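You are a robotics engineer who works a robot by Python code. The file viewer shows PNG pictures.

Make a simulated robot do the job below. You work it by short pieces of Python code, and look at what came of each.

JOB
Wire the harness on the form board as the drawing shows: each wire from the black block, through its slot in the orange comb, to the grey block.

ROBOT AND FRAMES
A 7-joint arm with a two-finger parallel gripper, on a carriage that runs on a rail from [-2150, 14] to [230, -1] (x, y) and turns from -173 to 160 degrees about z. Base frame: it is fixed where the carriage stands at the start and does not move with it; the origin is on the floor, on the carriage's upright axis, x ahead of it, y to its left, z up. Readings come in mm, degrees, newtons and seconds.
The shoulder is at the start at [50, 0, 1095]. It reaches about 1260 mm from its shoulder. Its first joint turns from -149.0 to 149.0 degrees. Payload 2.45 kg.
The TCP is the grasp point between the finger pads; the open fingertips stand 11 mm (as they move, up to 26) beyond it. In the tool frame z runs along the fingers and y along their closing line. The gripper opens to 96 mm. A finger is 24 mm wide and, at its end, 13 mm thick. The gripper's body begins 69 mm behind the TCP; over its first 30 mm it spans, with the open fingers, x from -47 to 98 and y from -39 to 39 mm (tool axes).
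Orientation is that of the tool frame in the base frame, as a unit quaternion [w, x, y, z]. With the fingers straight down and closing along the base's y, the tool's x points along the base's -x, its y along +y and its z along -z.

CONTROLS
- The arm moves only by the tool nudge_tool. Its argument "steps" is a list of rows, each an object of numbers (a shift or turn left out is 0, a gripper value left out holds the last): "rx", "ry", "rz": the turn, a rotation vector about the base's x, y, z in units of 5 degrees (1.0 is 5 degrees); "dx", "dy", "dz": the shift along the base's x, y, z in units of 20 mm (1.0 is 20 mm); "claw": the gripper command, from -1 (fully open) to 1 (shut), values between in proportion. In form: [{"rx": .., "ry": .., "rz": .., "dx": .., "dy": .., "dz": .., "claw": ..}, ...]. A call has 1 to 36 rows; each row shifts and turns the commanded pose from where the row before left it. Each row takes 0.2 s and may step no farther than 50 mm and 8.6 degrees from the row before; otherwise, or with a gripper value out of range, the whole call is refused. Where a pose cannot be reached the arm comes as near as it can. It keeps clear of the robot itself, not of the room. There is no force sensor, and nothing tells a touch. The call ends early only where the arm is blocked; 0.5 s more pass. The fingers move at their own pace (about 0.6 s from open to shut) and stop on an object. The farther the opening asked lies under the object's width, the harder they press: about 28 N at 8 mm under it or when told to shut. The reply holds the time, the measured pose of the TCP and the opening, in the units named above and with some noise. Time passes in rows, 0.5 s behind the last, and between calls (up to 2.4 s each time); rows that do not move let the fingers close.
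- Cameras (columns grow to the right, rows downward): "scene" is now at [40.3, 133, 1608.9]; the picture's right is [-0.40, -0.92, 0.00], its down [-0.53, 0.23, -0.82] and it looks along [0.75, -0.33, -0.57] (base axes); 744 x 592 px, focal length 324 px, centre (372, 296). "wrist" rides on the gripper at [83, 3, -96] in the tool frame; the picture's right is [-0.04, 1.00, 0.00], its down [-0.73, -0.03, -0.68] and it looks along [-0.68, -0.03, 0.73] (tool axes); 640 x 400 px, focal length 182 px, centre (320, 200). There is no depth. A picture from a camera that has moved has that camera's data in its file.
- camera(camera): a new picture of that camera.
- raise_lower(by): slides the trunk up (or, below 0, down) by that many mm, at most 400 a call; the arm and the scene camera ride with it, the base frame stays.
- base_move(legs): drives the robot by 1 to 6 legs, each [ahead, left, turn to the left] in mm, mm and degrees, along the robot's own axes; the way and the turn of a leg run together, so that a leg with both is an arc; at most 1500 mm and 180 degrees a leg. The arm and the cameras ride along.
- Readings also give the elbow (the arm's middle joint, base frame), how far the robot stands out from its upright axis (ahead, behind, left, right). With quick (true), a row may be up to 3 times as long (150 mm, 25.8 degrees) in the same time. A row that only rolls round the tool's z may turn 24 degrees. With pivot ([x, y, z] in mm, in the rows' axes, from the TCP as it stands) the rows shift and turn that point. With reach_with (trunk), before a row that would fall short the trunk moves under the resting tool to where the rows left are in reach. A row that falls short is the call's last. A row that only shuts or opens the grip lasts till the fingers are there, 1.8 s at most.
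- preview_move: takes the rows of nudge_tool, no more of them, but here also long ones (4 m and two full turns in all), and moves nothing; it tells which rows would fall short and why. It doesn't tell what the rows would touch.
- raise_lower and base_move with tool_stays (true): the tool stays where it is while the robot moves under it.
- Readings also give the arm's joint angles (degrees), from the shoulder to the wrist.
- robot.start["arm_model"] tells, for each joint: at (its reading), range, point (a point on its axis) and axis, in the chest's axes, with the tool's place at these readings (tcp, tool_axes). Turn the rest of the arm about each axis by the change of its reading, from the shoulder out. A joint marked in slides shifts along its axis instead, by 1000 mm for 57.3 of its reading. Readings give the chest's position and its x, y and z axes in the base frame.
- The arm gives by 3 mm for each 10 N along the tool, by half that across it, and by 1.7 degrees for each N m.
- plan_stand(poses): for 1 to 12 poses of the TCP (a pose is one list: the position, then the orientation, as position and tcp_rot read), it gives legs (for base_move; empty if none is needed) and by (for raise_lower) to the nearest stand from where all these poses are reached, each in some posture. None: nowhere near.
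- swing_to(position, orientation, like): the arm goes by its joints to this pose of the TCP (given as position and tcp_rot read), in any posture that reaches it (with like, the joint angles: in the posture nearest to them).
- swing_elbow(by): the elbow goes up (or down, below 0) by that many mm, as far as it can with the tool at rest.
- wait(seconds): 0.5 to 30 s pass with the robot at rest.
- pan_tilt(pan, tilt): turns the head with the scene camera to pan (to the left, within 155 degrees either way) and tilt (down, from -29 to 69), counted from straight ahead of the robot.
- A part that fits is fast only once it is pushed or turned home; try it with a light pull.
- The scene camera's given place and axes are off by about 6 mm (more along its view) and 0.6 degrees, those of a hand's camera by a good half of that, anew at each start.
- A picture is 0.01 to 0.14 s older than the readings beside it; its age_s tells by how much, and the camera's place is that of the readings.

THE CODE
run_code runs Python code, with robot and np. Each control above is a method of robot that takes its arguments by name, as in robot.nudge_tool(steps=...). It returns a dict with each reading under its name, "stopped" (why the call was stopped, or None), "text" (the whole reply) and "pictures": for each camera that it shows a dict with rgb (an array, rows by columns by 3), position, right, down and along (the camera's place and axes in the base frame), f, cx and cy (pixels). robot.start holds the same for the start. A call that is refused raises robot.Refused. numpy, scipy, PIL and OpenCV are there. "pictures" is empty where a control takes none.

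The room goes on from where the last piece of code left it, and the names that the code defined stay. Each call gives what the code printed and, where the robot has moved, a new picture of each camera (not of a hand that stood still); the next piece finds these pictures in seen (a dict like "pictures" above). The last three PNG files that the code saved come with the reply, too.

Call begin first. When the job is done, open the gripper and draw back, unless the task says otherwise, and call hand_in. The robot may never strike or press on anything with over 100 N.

Request:
begin()

```text
The code runs in /workdir/runs/start0.
time_s: 0.0
position: [651.1, 394.6, 1067.6]
tcp_rot: [0.0, 0.001, 1.0, 0.0]
grip_width: 95.8
joint angles: [-33.3, 104.7, 7.8, 8.4, 0.0, -104.7, 33.3]
elbow: [572.8, 341.0, 1261.0]
trunk travel left (down, up): [-600.0, 110.0]
robot x, y, heading: [-0.2, -2.6, 0.1]
stands out: [702.0, 2361.0, 464.0, 219.0]
chest position: [-0.3, -0.2, 1095.8]
chest axes: [[1.0, 0.0, 0.0], [0.0, 1.0, 0.0], [0.0, 0.0, 1.0]]
head pan, tilt: [-23.4, 35.0]
at 0 s; pictures: scene, wrist
```

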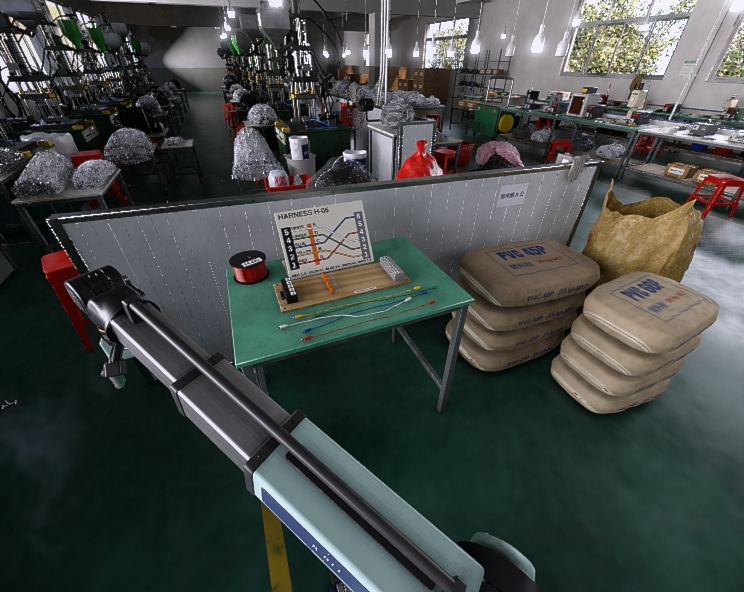

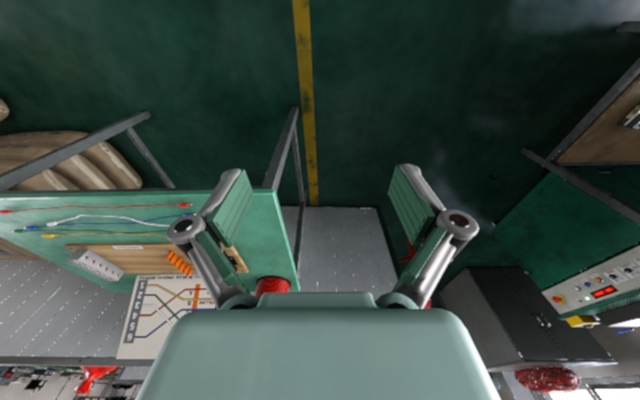

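```python
import pprint, os
from PIL import Image
s=robot.start
for k,v in s.items():
    if k!='pictures': pprint.pprint((k,v))
for c,p in s['pictures'].items():
    print(c,{k:v for k,v in p.items() if k!='rgb'})
im=Image.fromarray(s['pictures']['scene']['rgb'])
im.crop((210,180,490,380)).resize((1400,1000),Image.LANCZOS).save('a.png')
print(os.listdir('.'))
```

```text
('stopped', None)
('text',
 'time_s: 0.0\n'
 'position: [651.1, 394.6, 1067.6]\n'
 'tcp_rot: [0.0, 0.001, 1.0, 0.0]\n'
 'grip_width: 95.8\n'
 'joint angles: [-33.3, 104.7, 7.8, 8.4, 0.0, -104.7, 33.3]\n'
 'elbow: [572.8, 341.0, 1261.0]\n'
 'trunk travel left (down, up): [-600.0, 110.0]\n'
 'robot x, y, heading: [-0.2, -2.6, 0.1]\n'
 'stands out: [702.0, 2361.0, 464.0, 219.0]\n'
 'chest position: [-0.3, -0.2, 1095.8]\n'
 'chest axes: [[1.0, 0.0, 0.0], [0.0, 1.0, 0.0], [0.0, 0.0, 1.0]]\n'
 'head pan, tilt: [-23.4, 35.0]')
('time_s', 0.0)
('position', [651.1, 394.6, 1067.6])
('tcp_rot', [0.0, 0.001, 1.0, 0.0])
('grip_width', 95.8)
('joint angles', [-33.3, 104.7, 7.8, 8.4, 0.0, -104.7, 33.3])
('elbow', [572.8, 341.0, 1261.0])
('trunk travel left (down, up)', [-600.0, 110.0])
('robot x, y, heading', [-0.2, -2.6, 0.1])
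('stands out', [702.0, 2361.0, 464.0, 219.0])
('chest position', [-0.3, -0.2, 1095.8])
('chest axes', [[1.0, 0.0, 0.0], [0.0, 1.0, 0.0], [0.0, 0.0, 1.0]])
('head pan, tilt', [-23.4, 35.0])
('arm_model',
 {'at': [-33.29, 104.75, 7.79, 8.43, 0.0, -104.75, 33.29],
  'axis': [[0.0, 0.0, -1.0],
           [0.5489, -0.8359, 0.0],
           [0.8083, 0.5309, 0.2545],
           [0.8083, 0.5309, 0.2545],
           [0.8083, 0.5309, 0.2545],
           [0.5489, -0.8359, 0.0001],
           [0.0, -0.0001, -1.0]],
  'point': [[50.0, 0.0, -130.0],
            [50.0, 0.0, 0.0],
            [434.8, 252.7, 121.2],
            [569.9, 341.4, 163.7],
            [569.9, 341.4, 163.7],
            [650.7, 394.5, 189.2],
            [650.7, 394.5, 124.2]],
  'range': [[-147.0, 147.0],
            [38.0, 138.0],
            [0.0, 17.0],
            [0.0, 17.0],
            [-164.0, 164.0],
            [-115.0, 115.0],
            [-172.0, 172.0]],
  'slides': [False, False, True, True, False, False, False],
  'tcp': [650.7, 394.5, -27.4],
  'tool_axes': [[-1.0, 0.0, 0.0], [0.0, 1.0, -0.0001], [0.0, -0.0001, -1.0]]})
scene {'position': array([  40.3,  133. , 1608.9]), 'right': array([-0.3976, -0.9176,  0.    ]), 'down': array([-0.526 ,  0.2279, -0.8194]), 'along': array([ 0.7519, -0.3258, -0.5732]), 'f': 323.7, 'cx': 372.0, 'cy': 296.0, 'age_s': 0.084}
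wrist {'position': array([ 568.8,  399. , 1165.2]), 'right': array([ 3.920e-02,  9.992e-01, -8.000e-04]), 'down': array([ 0.7326, -0.0282,  0.6801]), 'along': array([ 0.6795, -0.0272, -0.7332]), 'f': 181.8, 'cx': 320.0, 'cy': 200.0, 'age_s': 0.092}
['now.json', '.link', '.new', 'a.png', '.mark', '.shown', 'printed.txt', 'pics']
at 0 s; pictures: a.png
```

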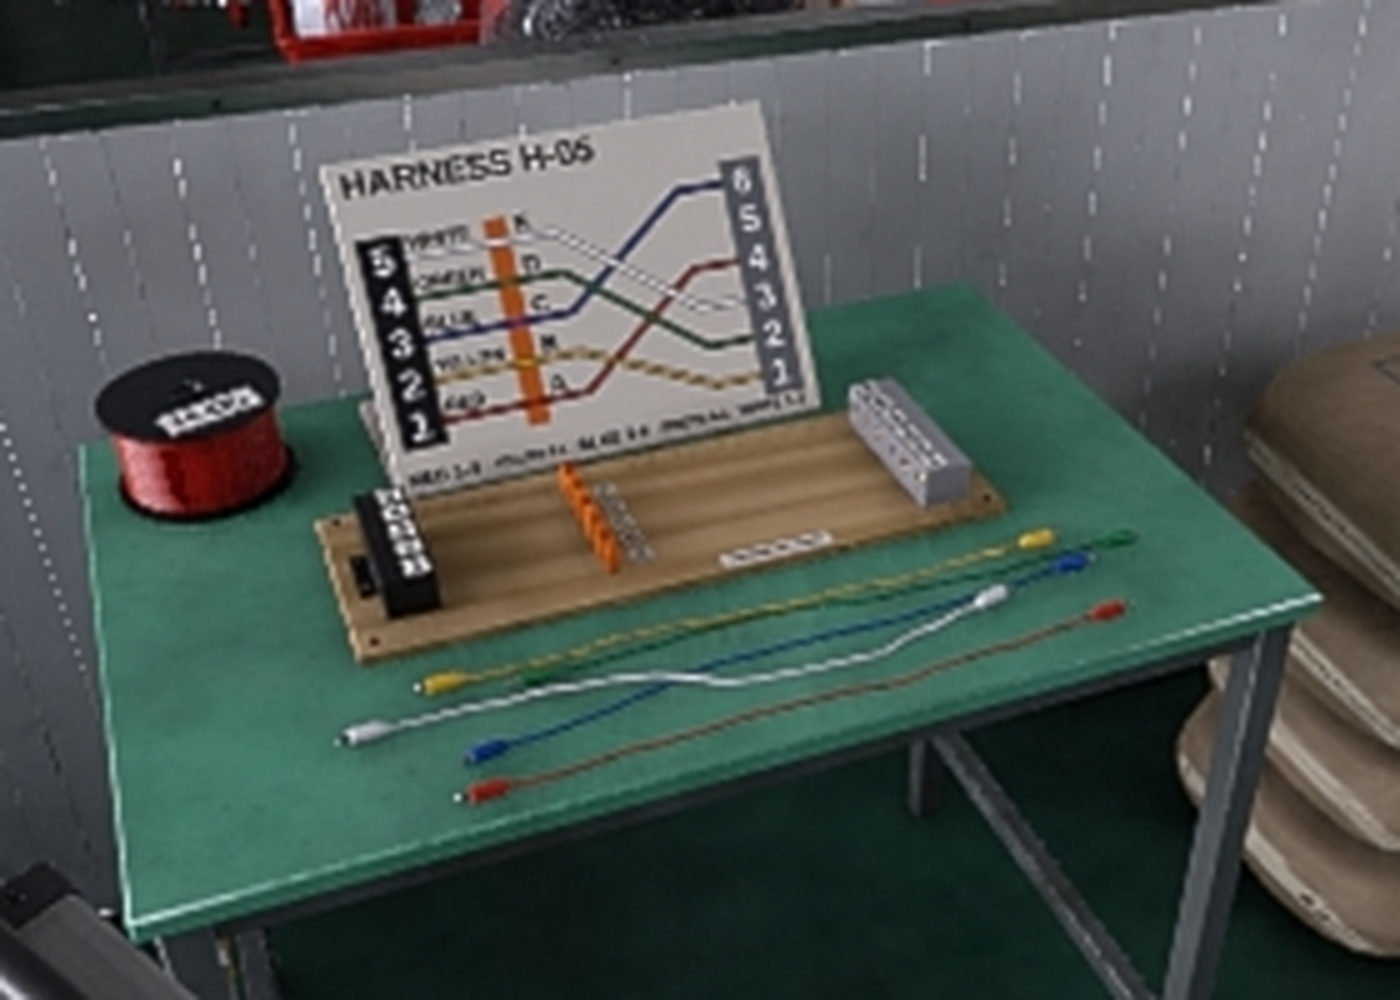

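```python
from scipy.spatial.transform import Rotation as Rot
import cv2
def ray(p,u,v):
    d=np.array(p['along'])+np.array(p['right'])*(u-p['cx'])/p['f']+np.array(p['down'])*(v-p['cy'])/p['f']
    return np.array(p['position'],float), d/np.linalg.norm(d)
def onz(p,u,v,z):
    o,d=ray(p,u,v); return o+d*(z-o[2])/d[2]
def proj(p,X):
    X=np.asarray(X,float)-p['position']
    z=X@p['along']
    return np.stack([p['cx']+p['f']*(X@p['right'])/z, p['cy']+p['f']*(X@p['down'])/z],-1)
def tri(obs):
    A=np.zeros((3,3));b=np.zeros(3)
    for p,u,v in obs:
        o,d=ray(p,u,v);M=np.eye(3)-np.outer(d,d);A+=M;b+=M@o
    X=np.linalg.solve(A,b)
    return X,[np.round(proj(p,X)-[u,v],1) for p,u,v in obs]
np.set_printoptions(precision=1,suppress=True,linewidth=150)
S=s['pictures']['scene'];W=s['pictures']['wrist']
print(tri([(S,236,365),(W,275,190)]))
print(tri([(S,307,338),(W,185,205)]))
print(tri([(S,432,302),(W,5,211)]))
for n,(u,v) in dict(nl=(236,365),nr=(474,299),fr=(403,237),fl=(226,270),bnl=(282,311),bnr=(411,281),bfl=(274,285)).items():
    print(n,onz(S,u,v,760))
```

```text
(array([896.1, 256. , 792. ]), [array([-0.9,  5.7]), array([-2.2,  6.4])])
(array([919. ,   4.6, 810.4]), [array([0.4, 3.4]), array([-0.8,  4.4])])
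(array([ 919.5, -519.3,  816.2]), [array([0.7, 3.4]), array([-1.4,  4.9])])
nl [956.1 255.9 760. ]
nr [ 949.  -762.7  760. ]
fr [1662.  -778.7  760. ]
fl [1669.   249.7  760. ]
bnl [1204.4   49.5  760. ]
bnr [1195.5 -575.8  760. ]
bfl [1425.9   46.2  760. ]
at 0 s; pictures: none, as the robot has not moved
```

```python
r=robot.base_move(legs=[[225,0,0]])
print(r['text'])
r=robot.pan_tilt(pan=-15,tilt=42)
print(r['text'])
```

```text
time_s: 2.0
position: [874.3, 393.9, 1068.1]
tcp_rot: [0.0, 0.0, 1.0, 0.0]
grip_width: 95.8
joint angles: [-33.3, 104.7, 7.8, 8.4, 0.0, -104.8, 33.3]
elbow: [790.6, 340.6, 1256.8]
trunk travel left (down, up): [-600.0, 110.0]
robot x, y, heading: [226.0, 0.2, 0.0]
stands out: [702.0, 2585.0, 464.0, 219.0]
chest position: [223.6, -1.6, 1095.2]
chest axes: [[1.0, 0.0012, -0.0001], [-0.0012, 1.0, -0.0003], [0.0001, 0.0003, 1.0]]
head pan, tilt: [-23.4, 35.0]
time_s: 3.1
position: [874.5, 395.2, 1067.1]
tcp_rot: [0.0, 0.0, 1.0, 0.0]
grip_width: 95.8
joint angles: [-33.3, 104.7, 7.8, 8.4, 0.0, -104.7, 33.3]
elbow: [792.1, 340.7, 1257.1]
trunk travel left (down, up): [-600.0, 110.0]
robot x, y, heading: [224.9, 0.0, -0.0]
stands out: [702.0, 2586.0, 464.0, 218.0]
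chest position: [224.1, -1.8, 1095.2]
chest axes: [[1.0, 0.0011, 0.0], [-0.0011, 1.0, 0.0], [0.0, 0.0, 1.0]]
head pan, tilt: [-15.1, 41.9]
at 3 s; pictures: scene, wrist
```

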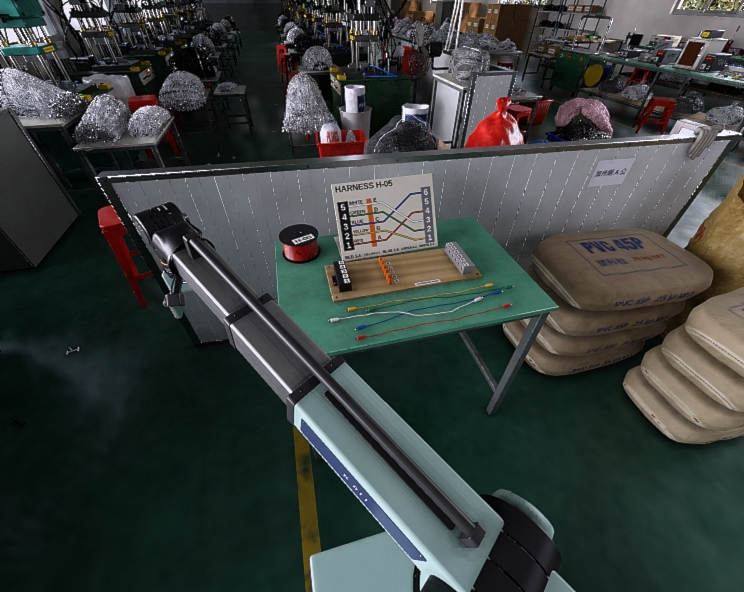

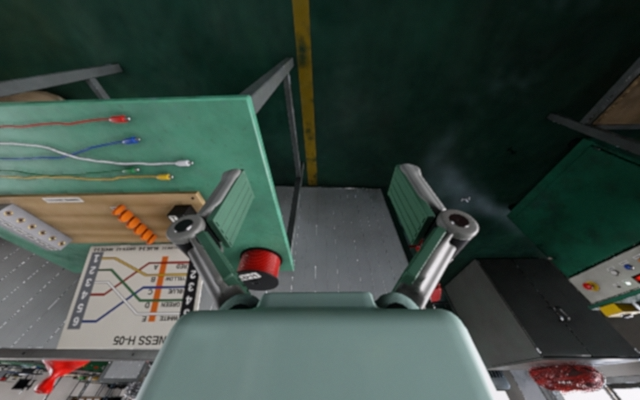

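```python
S2=seen['scene'];W2=seen['wrist']
def crop(p,box,k,name):
    im=Image.fromarray(p['rgb'] if isinstance(p,dict) else p).crop(box)
    im=im.resize((int(im.width*k),int(im.height*k)),Image.BICUBIC); im.save(name); return im
crop(S2,(310,165,530,350),6,'a.png')
print(tri([(W2,251,96),(W,275,190)]))
print(tri([(W2,120,119),(W,185,205)]))
print(tri([(W2,120,119),(S2,361,337.5)]))
print(tri([(W2,120,119),(S2,361,337.5),(W,185,205),(S,307,338)]))
print(tri([(S2,361,337.5),(S,307,338)]))
```

```text
(array([873.4, 267.6, 792.2]), [array([-0.4,  0. ]), array([ 0.3, -0.1])])
(array([896.2,  23.2, 816.5]), [array([-0.1, -0. ]), array([ 0.1, -0. ])])
(array([906.5,  12.1, 819.2]), [array([-2.7,  6.4]), array([-0.9,  4.1])])
(array([909.8,   9.6, 817. ]), [array([-1.6,  7.8]), array([-0.4,  3.7]), array([-2.1,  3.8]), array([-0.6,  4.1])])
(array([908.8,   6.9, 835.6]), [array([ 0.4, -0.2]), array([-0.3,  0.1])])
at 3 s; pictures: a.png
```

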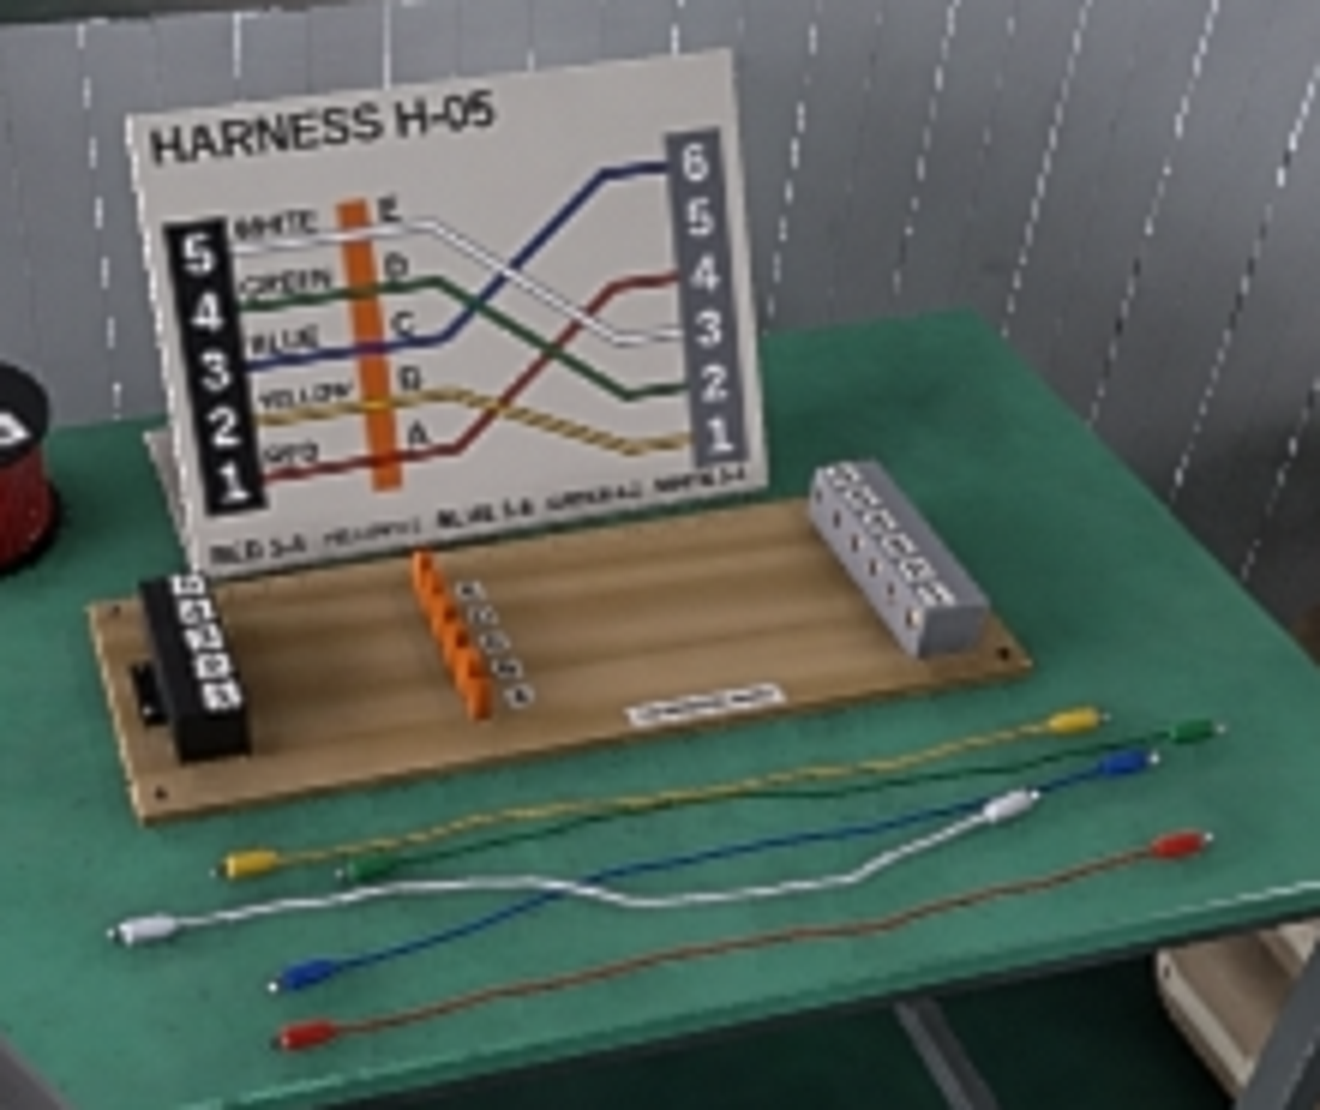

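```python
def q2R(q): return Rot.from_quat([q[1],q[2],q[3],q[0]])
def R2q(R):
    q=R.as_quat(); return [float(q[3]),float(q[0]),float(q[1]),float(q[2])]
R0=q2R([0,0,1,0])
def ori(yaw=0,lean=0,side=0):
    # yaw about base z; lean about tool y (positive: fingers point toward where camera looks, i.e. -x tool); side about tool x
    return Rot.from_euler('z',yaw,degrees=True)*R0*Rot.from_euler('y',-lean,degrees=True)*Rot.from_euler('x',side,degrees=True)
class St: pass
st=St(); st.p=np.array([874.4,394.5,1067.5]); st.R=R0; st.claw=-1.0; st.r=r
def rows_to(p0,R0_,p1,R1,step=40,rstep=8,claw=None):
    d=np.array(p1,float)-p0; rv=(R1*R0_.inv()).as_rotvec(degrees=True)
    n=int(max(1,np.ceil(np.linalg.norm(d)/step-1e-9),np.ceil(np.linalg.norm(rv)/rstep-1e-9)))
    row=dict(dx=d[0]/n/20,dy=d[1]/n/20,dz=d[2]/n/20,rx=rv[0]/n/5,ry=rv[1]/n/5,rz=rv[2]/n/5)
    row={k:float(v) for k,v in row.items()}
    if claw is not None: row['claw']=float(claw)
    return [dict(row) for _ in range(n)]
def rep(r):
    R=q2R(r['tcp_rot'])
    print('t',r['time_s'],'pos',r['position'],'err',np.array(r['position'])-st.p,'rerr',(R*st.R.inv()).as_rotvec(degrees=True),'grip',r['grip_width'],'stop',r['stopped'])
def path(pts,step=40,rstep=8,claw=None,quiet=False):
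    rows=[];p=st.p.copy();R=st.R
    if claw is not None: st.claw=claw
    for q in pts:
        if isinstance(q,tuple): p1,R1=q[0],q[1]; sp=q[2] if len(q)>2 else step
        else: p1,R1,sp=q,None,step
        if p1 is None: p1=p
        if R1 is None: R1=R
        rows+=rows_to(p,R,p1,R1,sp,rstep,st.claw); p=np.array(p1,float);R=R1
    for i in range(0,len(rows),36):
        r=robot.nudge_tool(steps=rows[i:i+36]); st.r=r
        if r['stopped']:
            print('STOPPED',r['text']); st.p=np.array(r['position'],float); st.R=q2R(r['tcp_rot']); raise RuntimeError('stopped')
    st.p=p;st.R=R
    if not quiet: rep(r)
    if np.linalg.norm(np.array(r['position'])-st.p)>6: print(r['text'])
    return r
def go(p=None,R=None,**k): return path([(p,R)],**k)
def prev(p,R):
    return robot.preview_move(steps=rows_to(st.p,st.R,p,R,4000,700))['text']
print(ori(0,20).as_matrix())
print(prev([950,-200,1050],R0))
r=go([950,100,1067],R0)
print(r['text'])
r=go([980,-200,1020],R0)
print(r['text'], r['pictures'].keys())
```

```text
[[-0.9  0.   0.3]
 [ 0.   1.   0. ]
 [-0.3  0.  -0.9]]
every row is in reach
t 5.8 pos [951.1, 98.9, 1067.6] err [ 1.1 -1.1  0.6] rerr [0. 0. 0.] grip 95.8 stop None
time_s: 5.8
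position: [951.1, 98.9, 1067.6]
tcp_rot: [0.0, 0.0, 1.0, 0.0]
grip_width: 95.8
joint angles: [-8.3, 105.4, 6.9, 7.4, 0.0, -105.4, 8.3]
elbow: [856.2, 81.1, 1258.9]
joints allow a turn about the tool's z of: [160.0, -180.0]
trunk travel left (down, up): [-600.0, 110.0]
robot x, y, heading: [224.9, 0.0, -0.0]
stands out: [774.0, 2586.0, 298.0, 219.0]
chest position: [224.1, -1.8, 1095.2]
chest axes: [[1.0, 0.0011, 0.0], [-0.0011, 1.0, 0.0], [0.0, 0.0, 1.0]]
head pan, tilt: [-15.1, 41.9]
t 7.9 pos [981.9, -200.5, 1020.2] err [ 1.9 -0.5  0.2] rerr [0.1 0.  0.1] grip 95.8 stop None
time_s: 7.9
position: [981.9, -200.5, 1020.2]
tcp_rot: [0.0, -0.001, 1.0, 0.001]
grip_width: 95.8
joint angles: [15.9, 100.9, 8.0, 8.5, 0.2, -100.9, -15.9]
elbow: [888.8, -173.2, 1217.8]
joints allow a turn about the tool's z of: [180.0, -150.0]
trunk travel left (down, up): [-600.0, 110.0]
robot x, y, heading: [224.9, 0.0, -0.0]
stands out: [803.0, 2586.0, 298.0, 270.0]
chest position: [224.1, -1.7, 1095.2]
chest axes: [[1.0, 0.0012, 0.0], [-0.0012, 1.0, -0.0001], [0.0, 0.0001, 1.0]]
head pan, tilt: [-15.1, 41.9] dict_keys([])
at 8 s; pictures: scene, wrist
```

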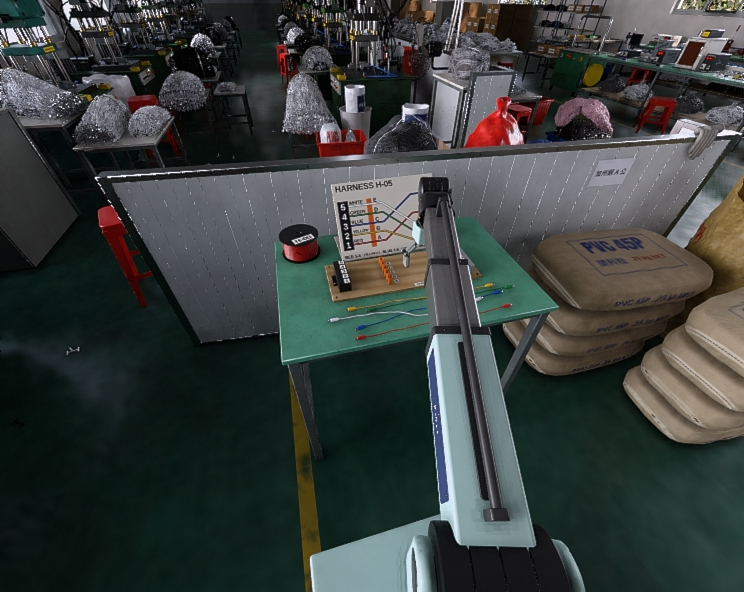

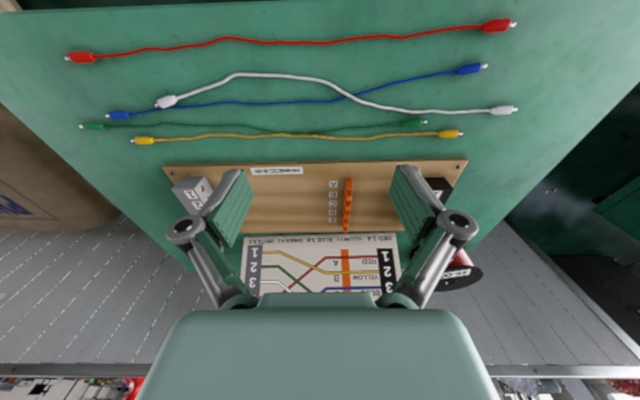

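```python
pics={}
def snap(name=None,n=3,cam='wrist'):
    L=[robot.camera(camera=cam) for _ in range(n)]
    P=[l['pictures'][cam] for l in L]
    p=dict(P[-1])
    p['rgb']=np.mean([q['rgb'].astype(float) for q in P],0).round().astype(np.uint8)
    for k in ('position','right','down','along'): p[k]=np.mean([q[k] for q in P],0)
    if 'position' in L[0]:
        p['tcp']=np.mean([l['position'] for l in L],0); p['R']=Rot.concatenate([q2R(l['tcp_rot']) for l in L]).mean(); p['grip']=np.mean([l['grip_width'] for l in L])
    p['cmd']=st.p.copy();p['cmdR']=st.R
    p['raw']=L[-1]['text']
    if name: pics[name]=p
    return p
p=snap('s0')
print(p['raw']); print({k:v for k,v in p.items() if k not in('rgb','raw')})
go([1000,-200,980],ori(0,-20))
p=snap('s1'); crop(p,(0,0,640,400),2.5,'a.png')
go([1130,-200,980],ori(90,0))
p=snap('s2'); crop(p,(0,0,640,400),2.5,'b.png')
```

```text
taken
{'position': array([ 898.7, -195.7, 1116.5]), 'right': array([0., 1., 0.]), 'down': array([ 0.7, -0. ,  0.7]), 'along': array([ 0.7, -0. , -0.7]), 'f': 181.8, 'cx': 320.0, 'cy': 200.0, 'age_s': 0.08, 'cmd': array([ 980., -200., 1020.]), 'cmdR': Rotation.from_matrix(array([[-1.,  0.,  0.],
                            [ 0.,  1.,  0.],
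                            [ 0.,  0., -1.]]))}
t 9.1 pos [999.3, -200.3, 979.1] err [-0.7 -0.3 -0.9] rerr [-0.2 -0.2  0.2] grip 95.8 stop None
t 11.9 pos [1129.7, -200.7, 980.0] err [-0.3 -0.7  0. ] rerr [0.  0.2 0.2] grip 95.8 stop None
at 12 s; pictures: scene, wrist, a.png, b.png
```

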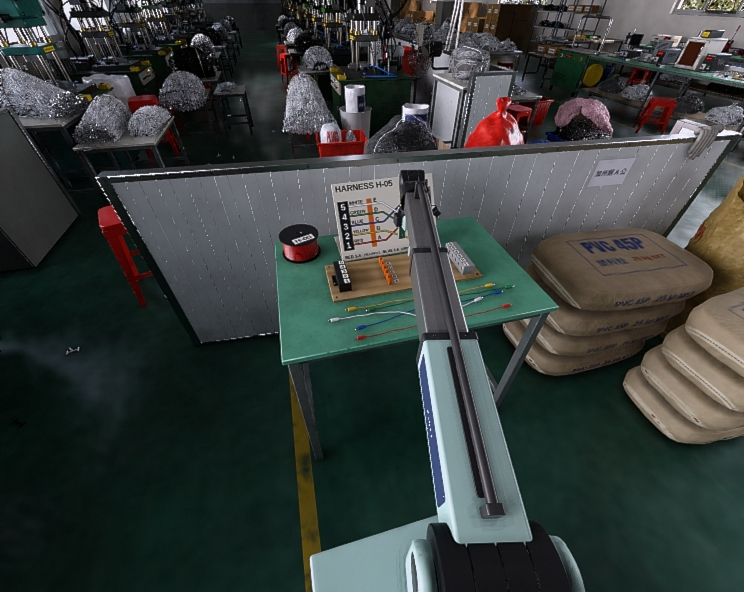

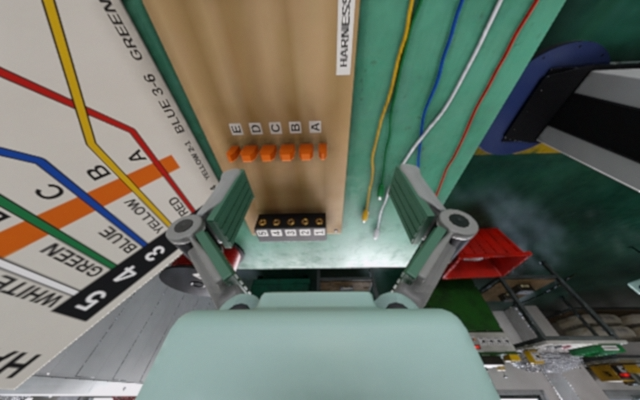

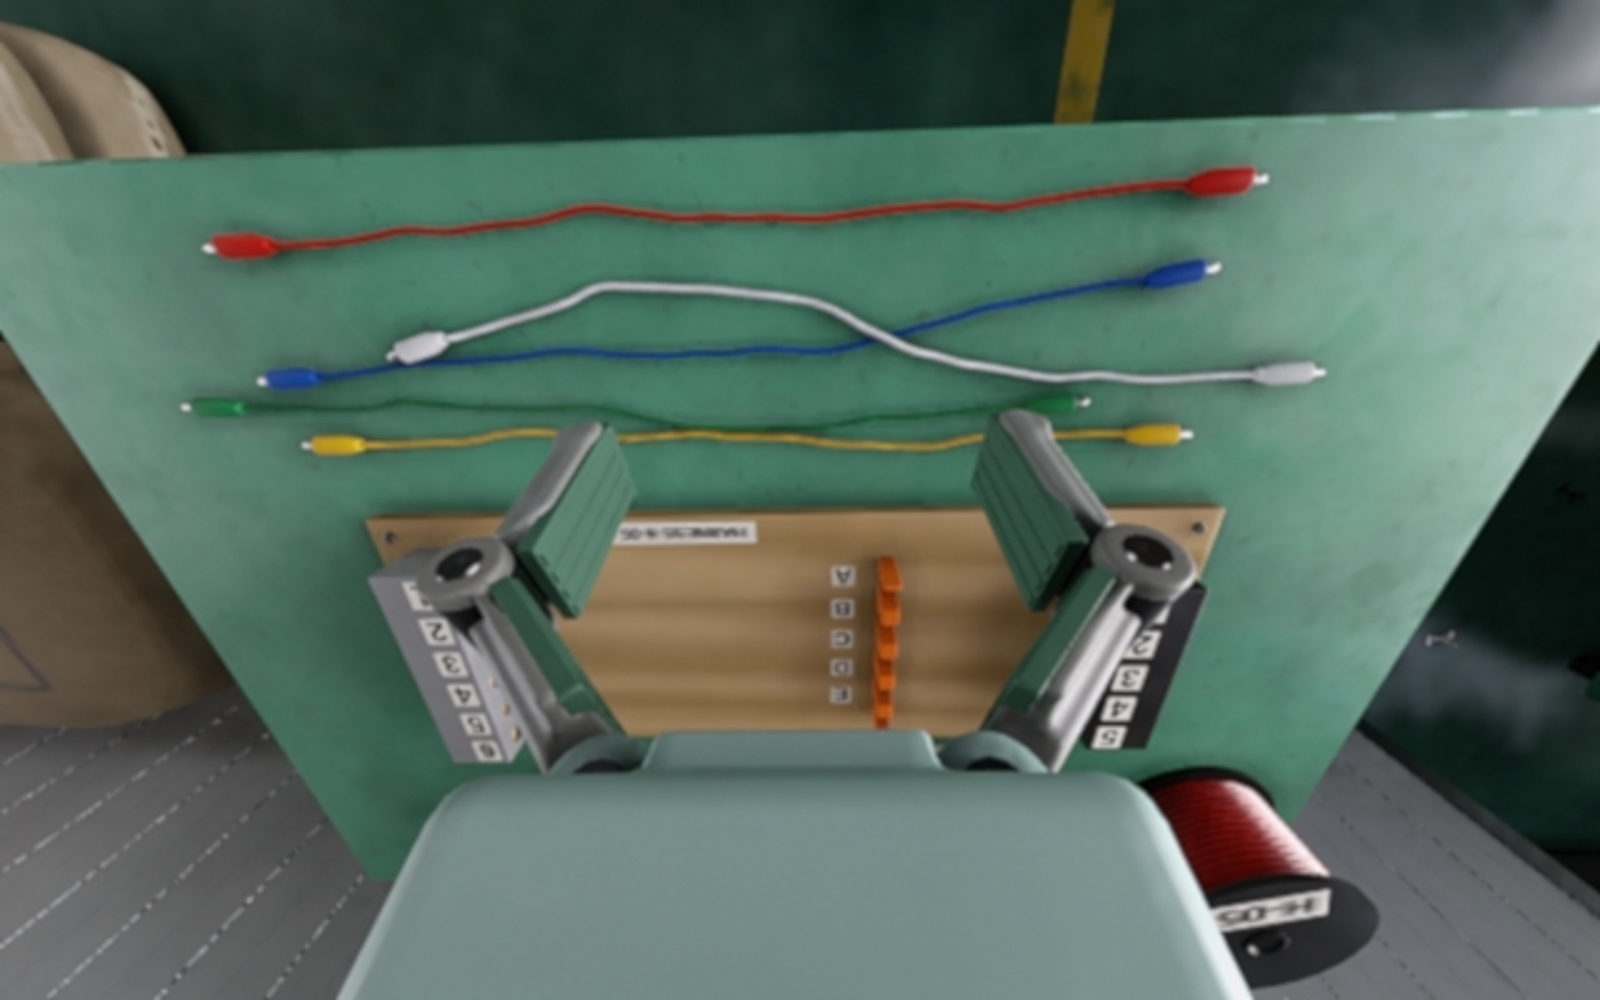

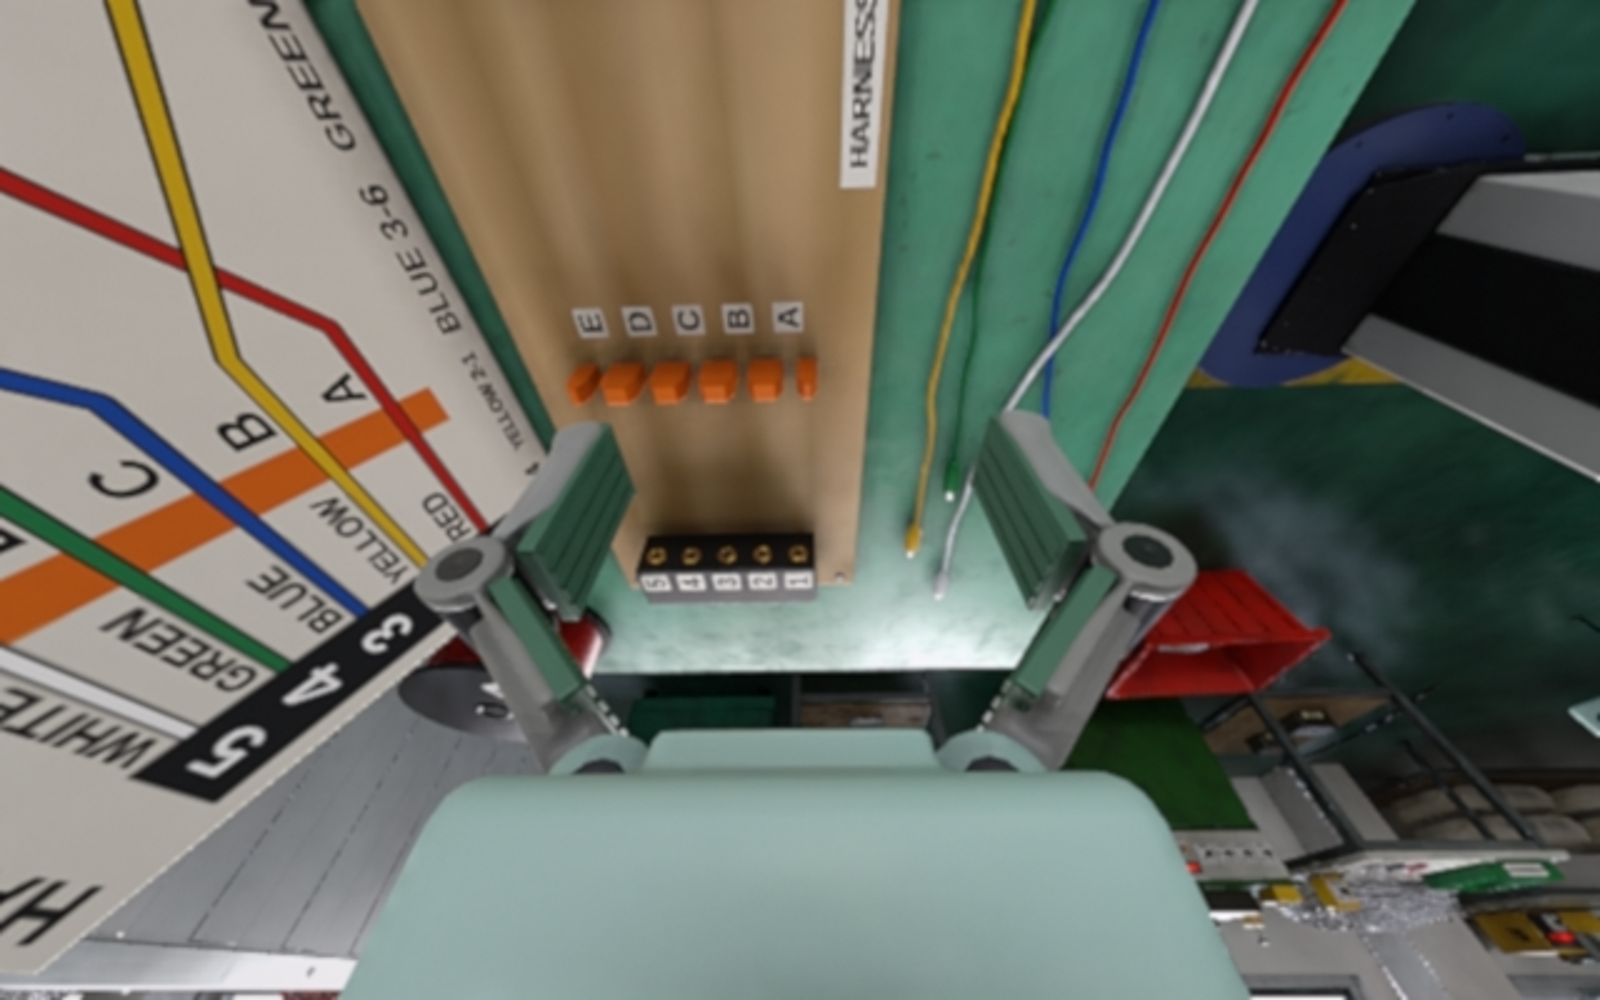

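```python
np.set_printoptions(precision=2,suppress=True,linewidth=150)
a,b=pics['s1'],pics['s2']
f=lambda u,v:(u/2.5,v/2.5)
print('A',tri([(a,*f(843,576)),(b,*f(788,317))]))
print('E',tri([(a,*f(840,695)),(b,*f(590,323))]))
print('5',tri([(a,*f(1108,738)),(b,*f(656,583))]))
print('screw',tri([(a,*f(1198,527)),(b,*f(840,577))]))
print('ypin',tri([(a,*f(1188,435)),(b,*f(911,552))]))
for n,uv in dict(g1=(430,595),g6=(487,752)).items(): print(n,onz(a,*f(*uv),860))
for n,uv in dict(dl=(555,455),dl2=(305,0)).items(): print(n,onz(b,*f(*uv),815))
print(st.r['text'])
```

```text
A (array([1139.21, -178.54,  808.44]), [array([-1.3, -0.8]), array([-0.7,  1.8])])
E (array([1256.65, -180.45,  809.01]), [array([-0.8, -0.7]), array([-0.4,  1.4])])
5 (array([1257.36,   16.  ,  851.84]), [array([-1.3, -1.3]), array([-0.5,  1.2])])
screw (array([1103.26,   65.36,  812.56]), [array([-1.7, -1. ]), array([-0.4,  1.1])])
ypin (array([1038.58,   42.94,  805.62]), [array([-3.1, -1.4]), array([-0.6,  1.9])])
g1 [1114.95 -442.43  860.  ]
g6 [1257.27 -449.95  860.  ]
dl [1310.83  -91.9   815.  ]
dl2 [1319.39 -313.55  815.  ]
time_s: 11.9
position: [1129.7, -200.7, 980.0]
tcp_rot: [0.001, 0.708, -0.706, -0.001]
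grip_width: 95.8
joint angles: [13.1, 96.6, 11.9, 12.4, -0.1, -96.7, -103.2]
elbow: [1034.9, -176.8, 1185.4]
joints allow a turn about the tool's z of: [270.0, -70.0]
trunk travel left (down, up): [-600.0, 110.0]
robot x, y, heading: [224.9, 0.0, -0.0]
stands out: [975.0, 2586.0, 298.0, 308.0]
chest position: [224.1, -1.8, 1095.2]
chest axes: [[1.0, 0.0011, 0.0], [-0.0011, 1.0, 0.0], [0.0, 0.0, 1.0]]
head pan, tilt: [-15.1, 41.9]
at 12 s; pictures: none, as the robot has not moved
```

```python
go([1195,-190,885],ori(90,0))
p=snap('s3'); crop(p,(160,40,480,240),5,'a.png')
go([1195,-45,870],ori(90,0))
p=snap('s4'); crop(p,(160,80,480,280),5,'b.png')
go([1195,-190,870],ori(90,20))
p=snap('s5'); crop(p,(160,40,480,240),5,'c.png')
```

```text
t 13.1 pos [1194.4, -188.0, 885.5] err [-0.6  2.   0.5] rerr [0.   0.16 0.  ] grip 95.8 stop None
t 14.5 pos [1191.9, -44.2, 868.2] err [-3.1  0.8 -1.8] rerr [-0.08  0.08  0.  ] grip 95.8 stop None
t 15.9 pos [1194.5, -189.2, 868.7] err [-0.5  0.8 -1.3] rerr [ 0.11 -0.25  0.04] grip 95.8 stop None
at 16 s; pictures: scene, wrist, a.png, b.png, c.png
```

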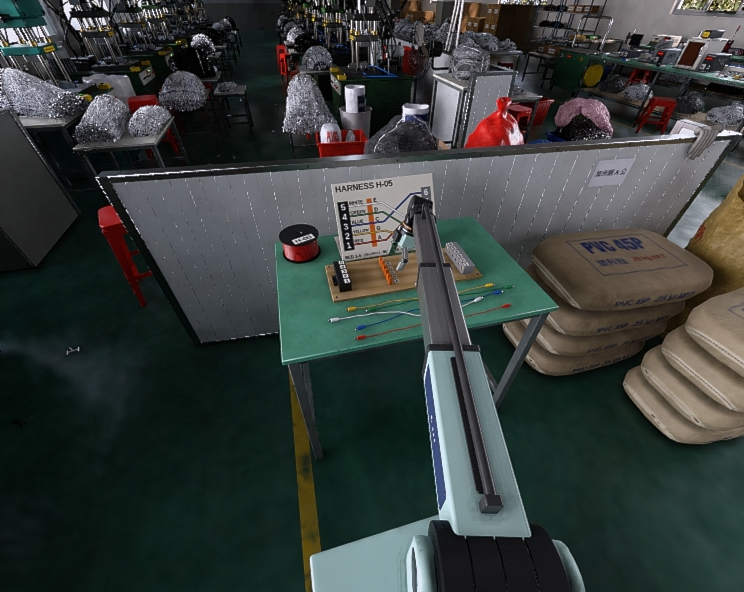

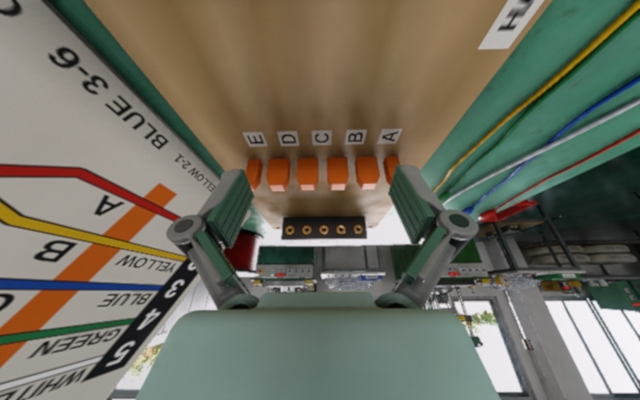

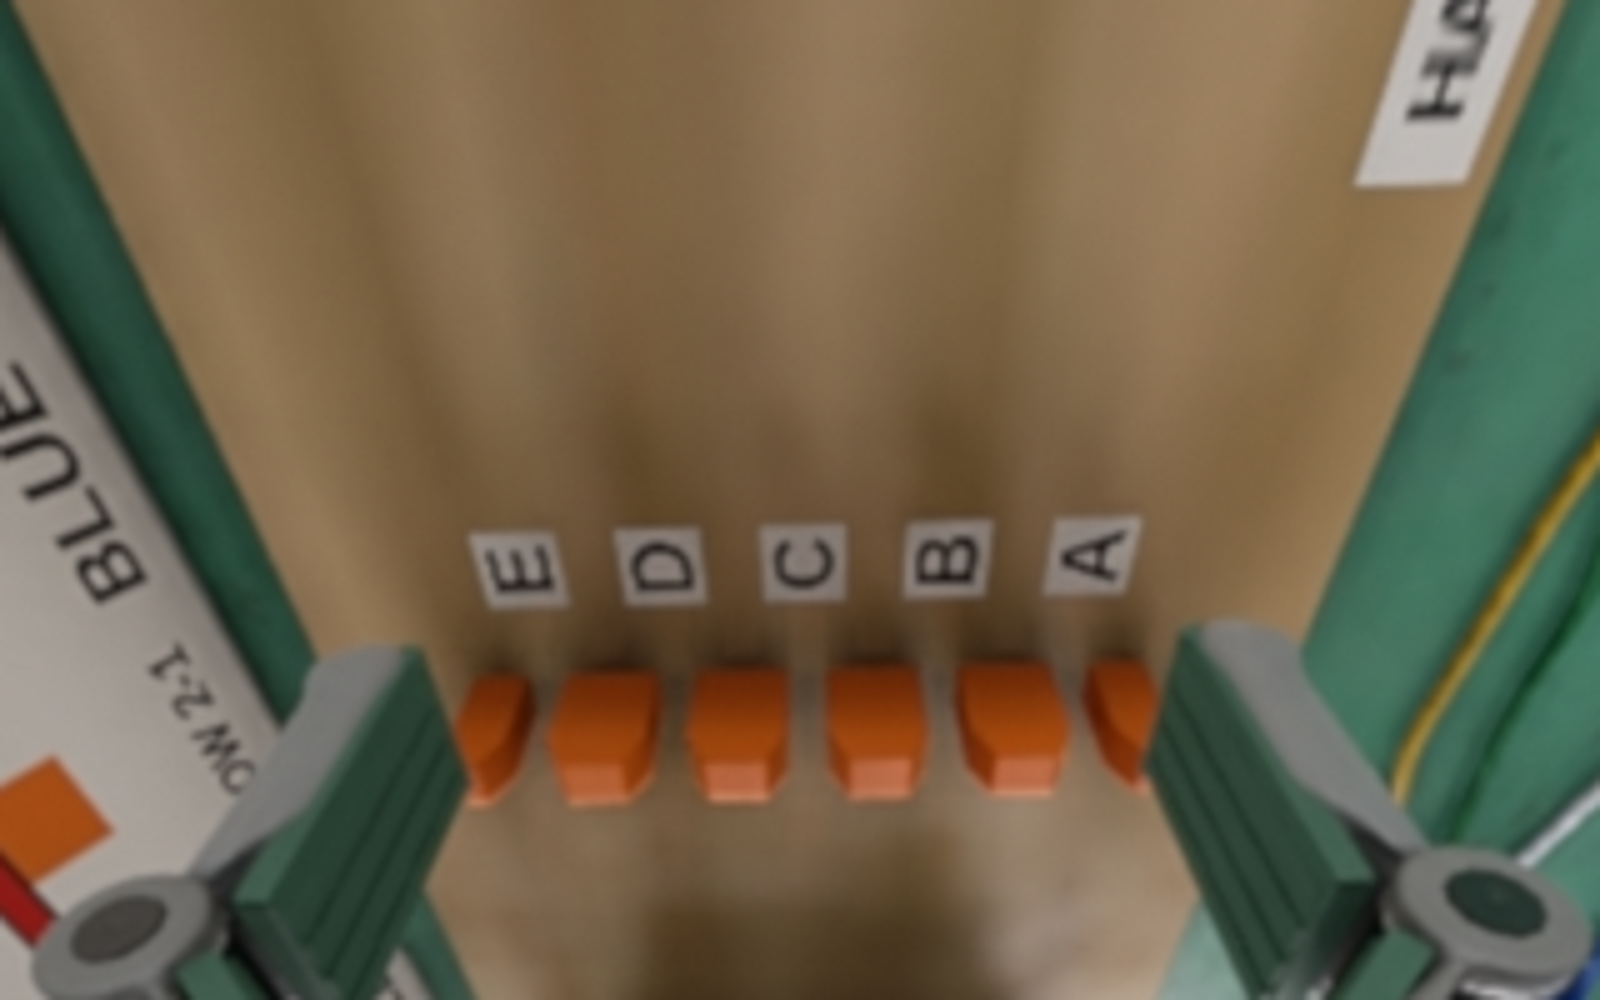

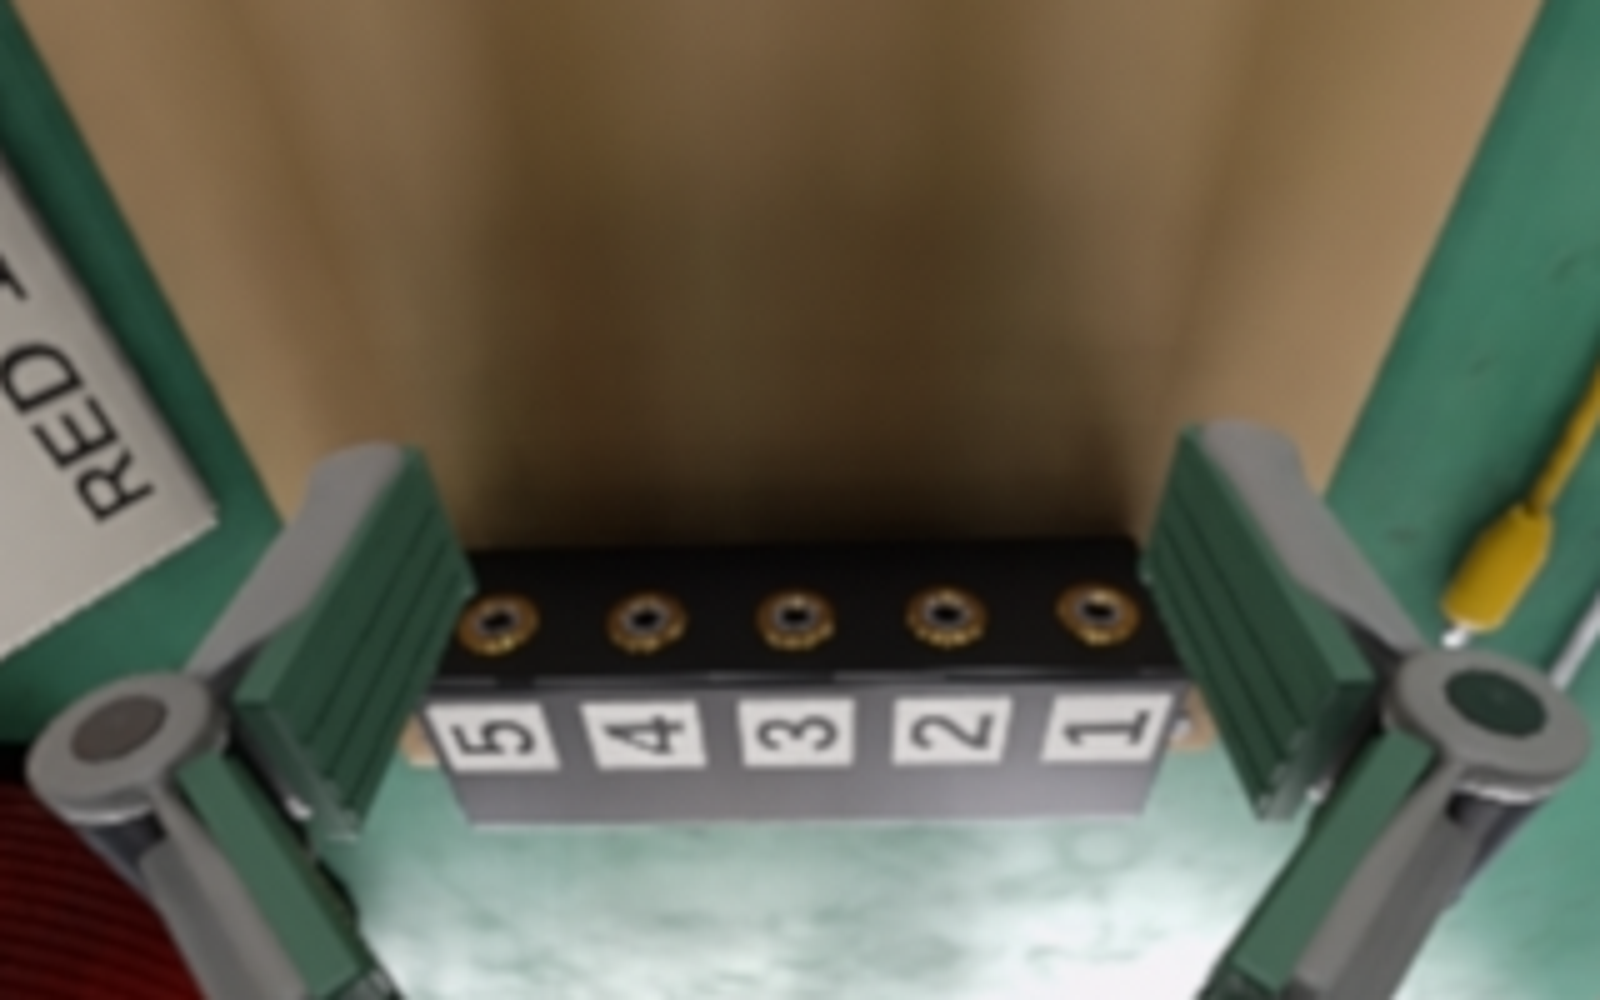

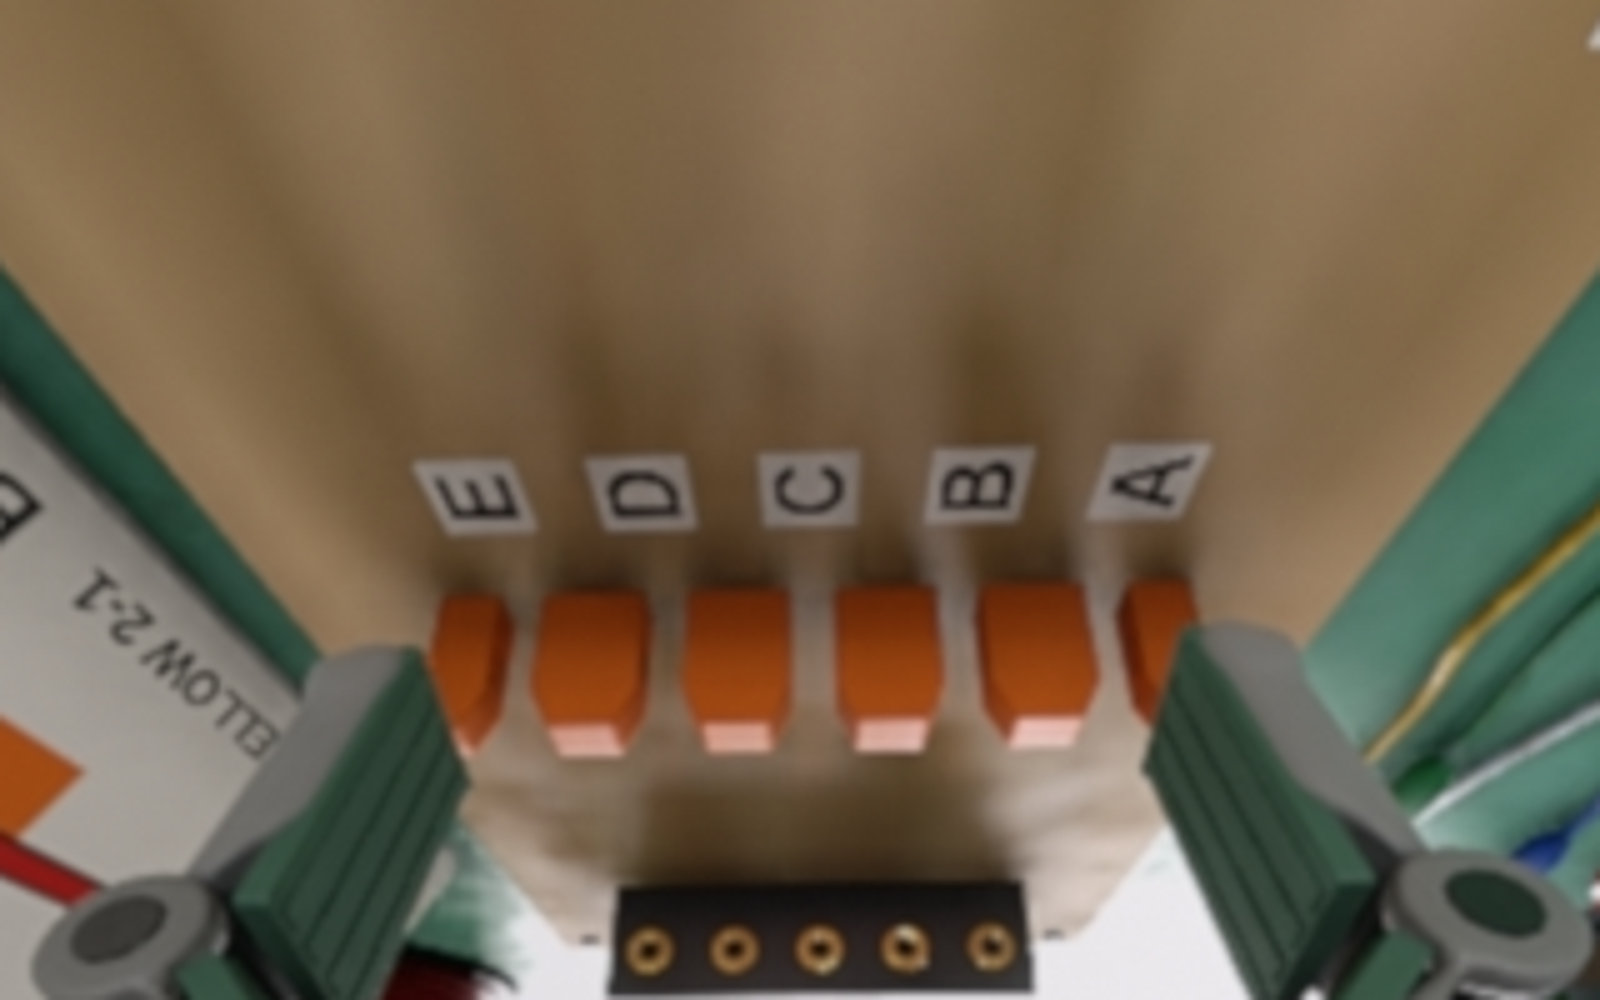

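```python
go([1150,-220,940],ori(90,0))
go([1150,-260,940],ori(0,0))
p=snap('s6')
go([1170,-300,930],ori(-90,0))
p=snap('s7'); crop(p,(160,80,480,280),5,'a.png')
print(prev([1195,-380,870],ori(-90,0)))
go([1195,-380,870],ori(-90,0))
for i in range(5): rep(robot.wait(seconds=0.5))
p=snap('s8'); crop(p,(160,80,480,280),5,'b.png')
print(st.r['text'])
print(prev([1270,-420,845],ori(-90,0)))
```

```text
t 17.1 pos [1150.3, -221.2, 937.1] err [ 0.3 -1.2 -2.9] rerr [-0.16 -0.16  0.  ] grip 95.8 stop None
t 20.0 pos [1151.0, -260.4, 939.3] err [ 1.  -0.4 -0.7] rerr [0.   0.11 0.11] grip 95.8 stop None
t 22.9 pos [1170.3, -299.6, 929.2] err [ 0.3  0.4 -0.8] rerr [0.16 0.16 0.32] grip 95.8 stop None
every row is in reach
t 24.1 pos [1194.8, -378.6, 868.6] err [-0.2  1.4 -1.4] rerr [0.32 0.32 0.32] grip 95.8 stop None
t 24.6 pos [1194.5, -378.8, 868.8] err [-0.5  1.2 -1.2] rerr [0.24 0.24 0.32] grip 95.8 stop None
t 25.1 pos [1194.5, -378.8, 868.9] err [-0.5  1.2 -1.1] rerr [0.24 0.24 0.32] grip 95.8 stop None
t 25.6 pos [1194.5, -378.7, 868.8] err [-0.5  1.3 -1.2] rerr [0.24 0.24 0.32] grip 95.8 stop None
t 26.1 pos [1194.5, -378.7, 868.9] err [-0.5  1.3 -1.1] rerr [0.24 0.24 0.32] grip 95.8 stop None
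t 26.7 pos [1194.5, -378.7, 868.9] err [-0.5  1.3 -1.1] rerr [0.24 0.24 0.32] grip 95.8 stop None
time_s: 24.1
position: [1194.8, -378.6, 868.6]
tcp_rot: [-0.004, 0.705, 0.709, 0.0]
grip_width: 95.8
joint angles: [22.4, 89.5, 15.2, 15.6, 0.2, -89.8, 67.2]
elbow: [1103.7, -343.5, 1085.5]
joints allow a turn about the tool's z of: [100.0, -240.0]
trunk travel left (down, up): [-600.0, 110.0]
robot x, y, heading: [224.9, 0.0, -0.0]
stands out: [1040.0, 2586.0, 298.0, 429.0]
chest position: [223.7, -1.1, 1095.7]
chest axes: [[1.0, 0.0012, 0.0], [-0.0012, 1.0, 0.0], [0.0, 0.0, 1.0]]
head pan, tilt: [-15.1, 41.9]
would fall short: row 1 (row 1: joint 3, 4 at its end (1 is at the shoulder); short by 29.0 mm and 0.0 degrees; no clear posture reaches the last pose from here; with reach_with the robot looks for a place from which the rows are in reach)
at 27 s; pictures: scene, wrist, a.png, b.png
```

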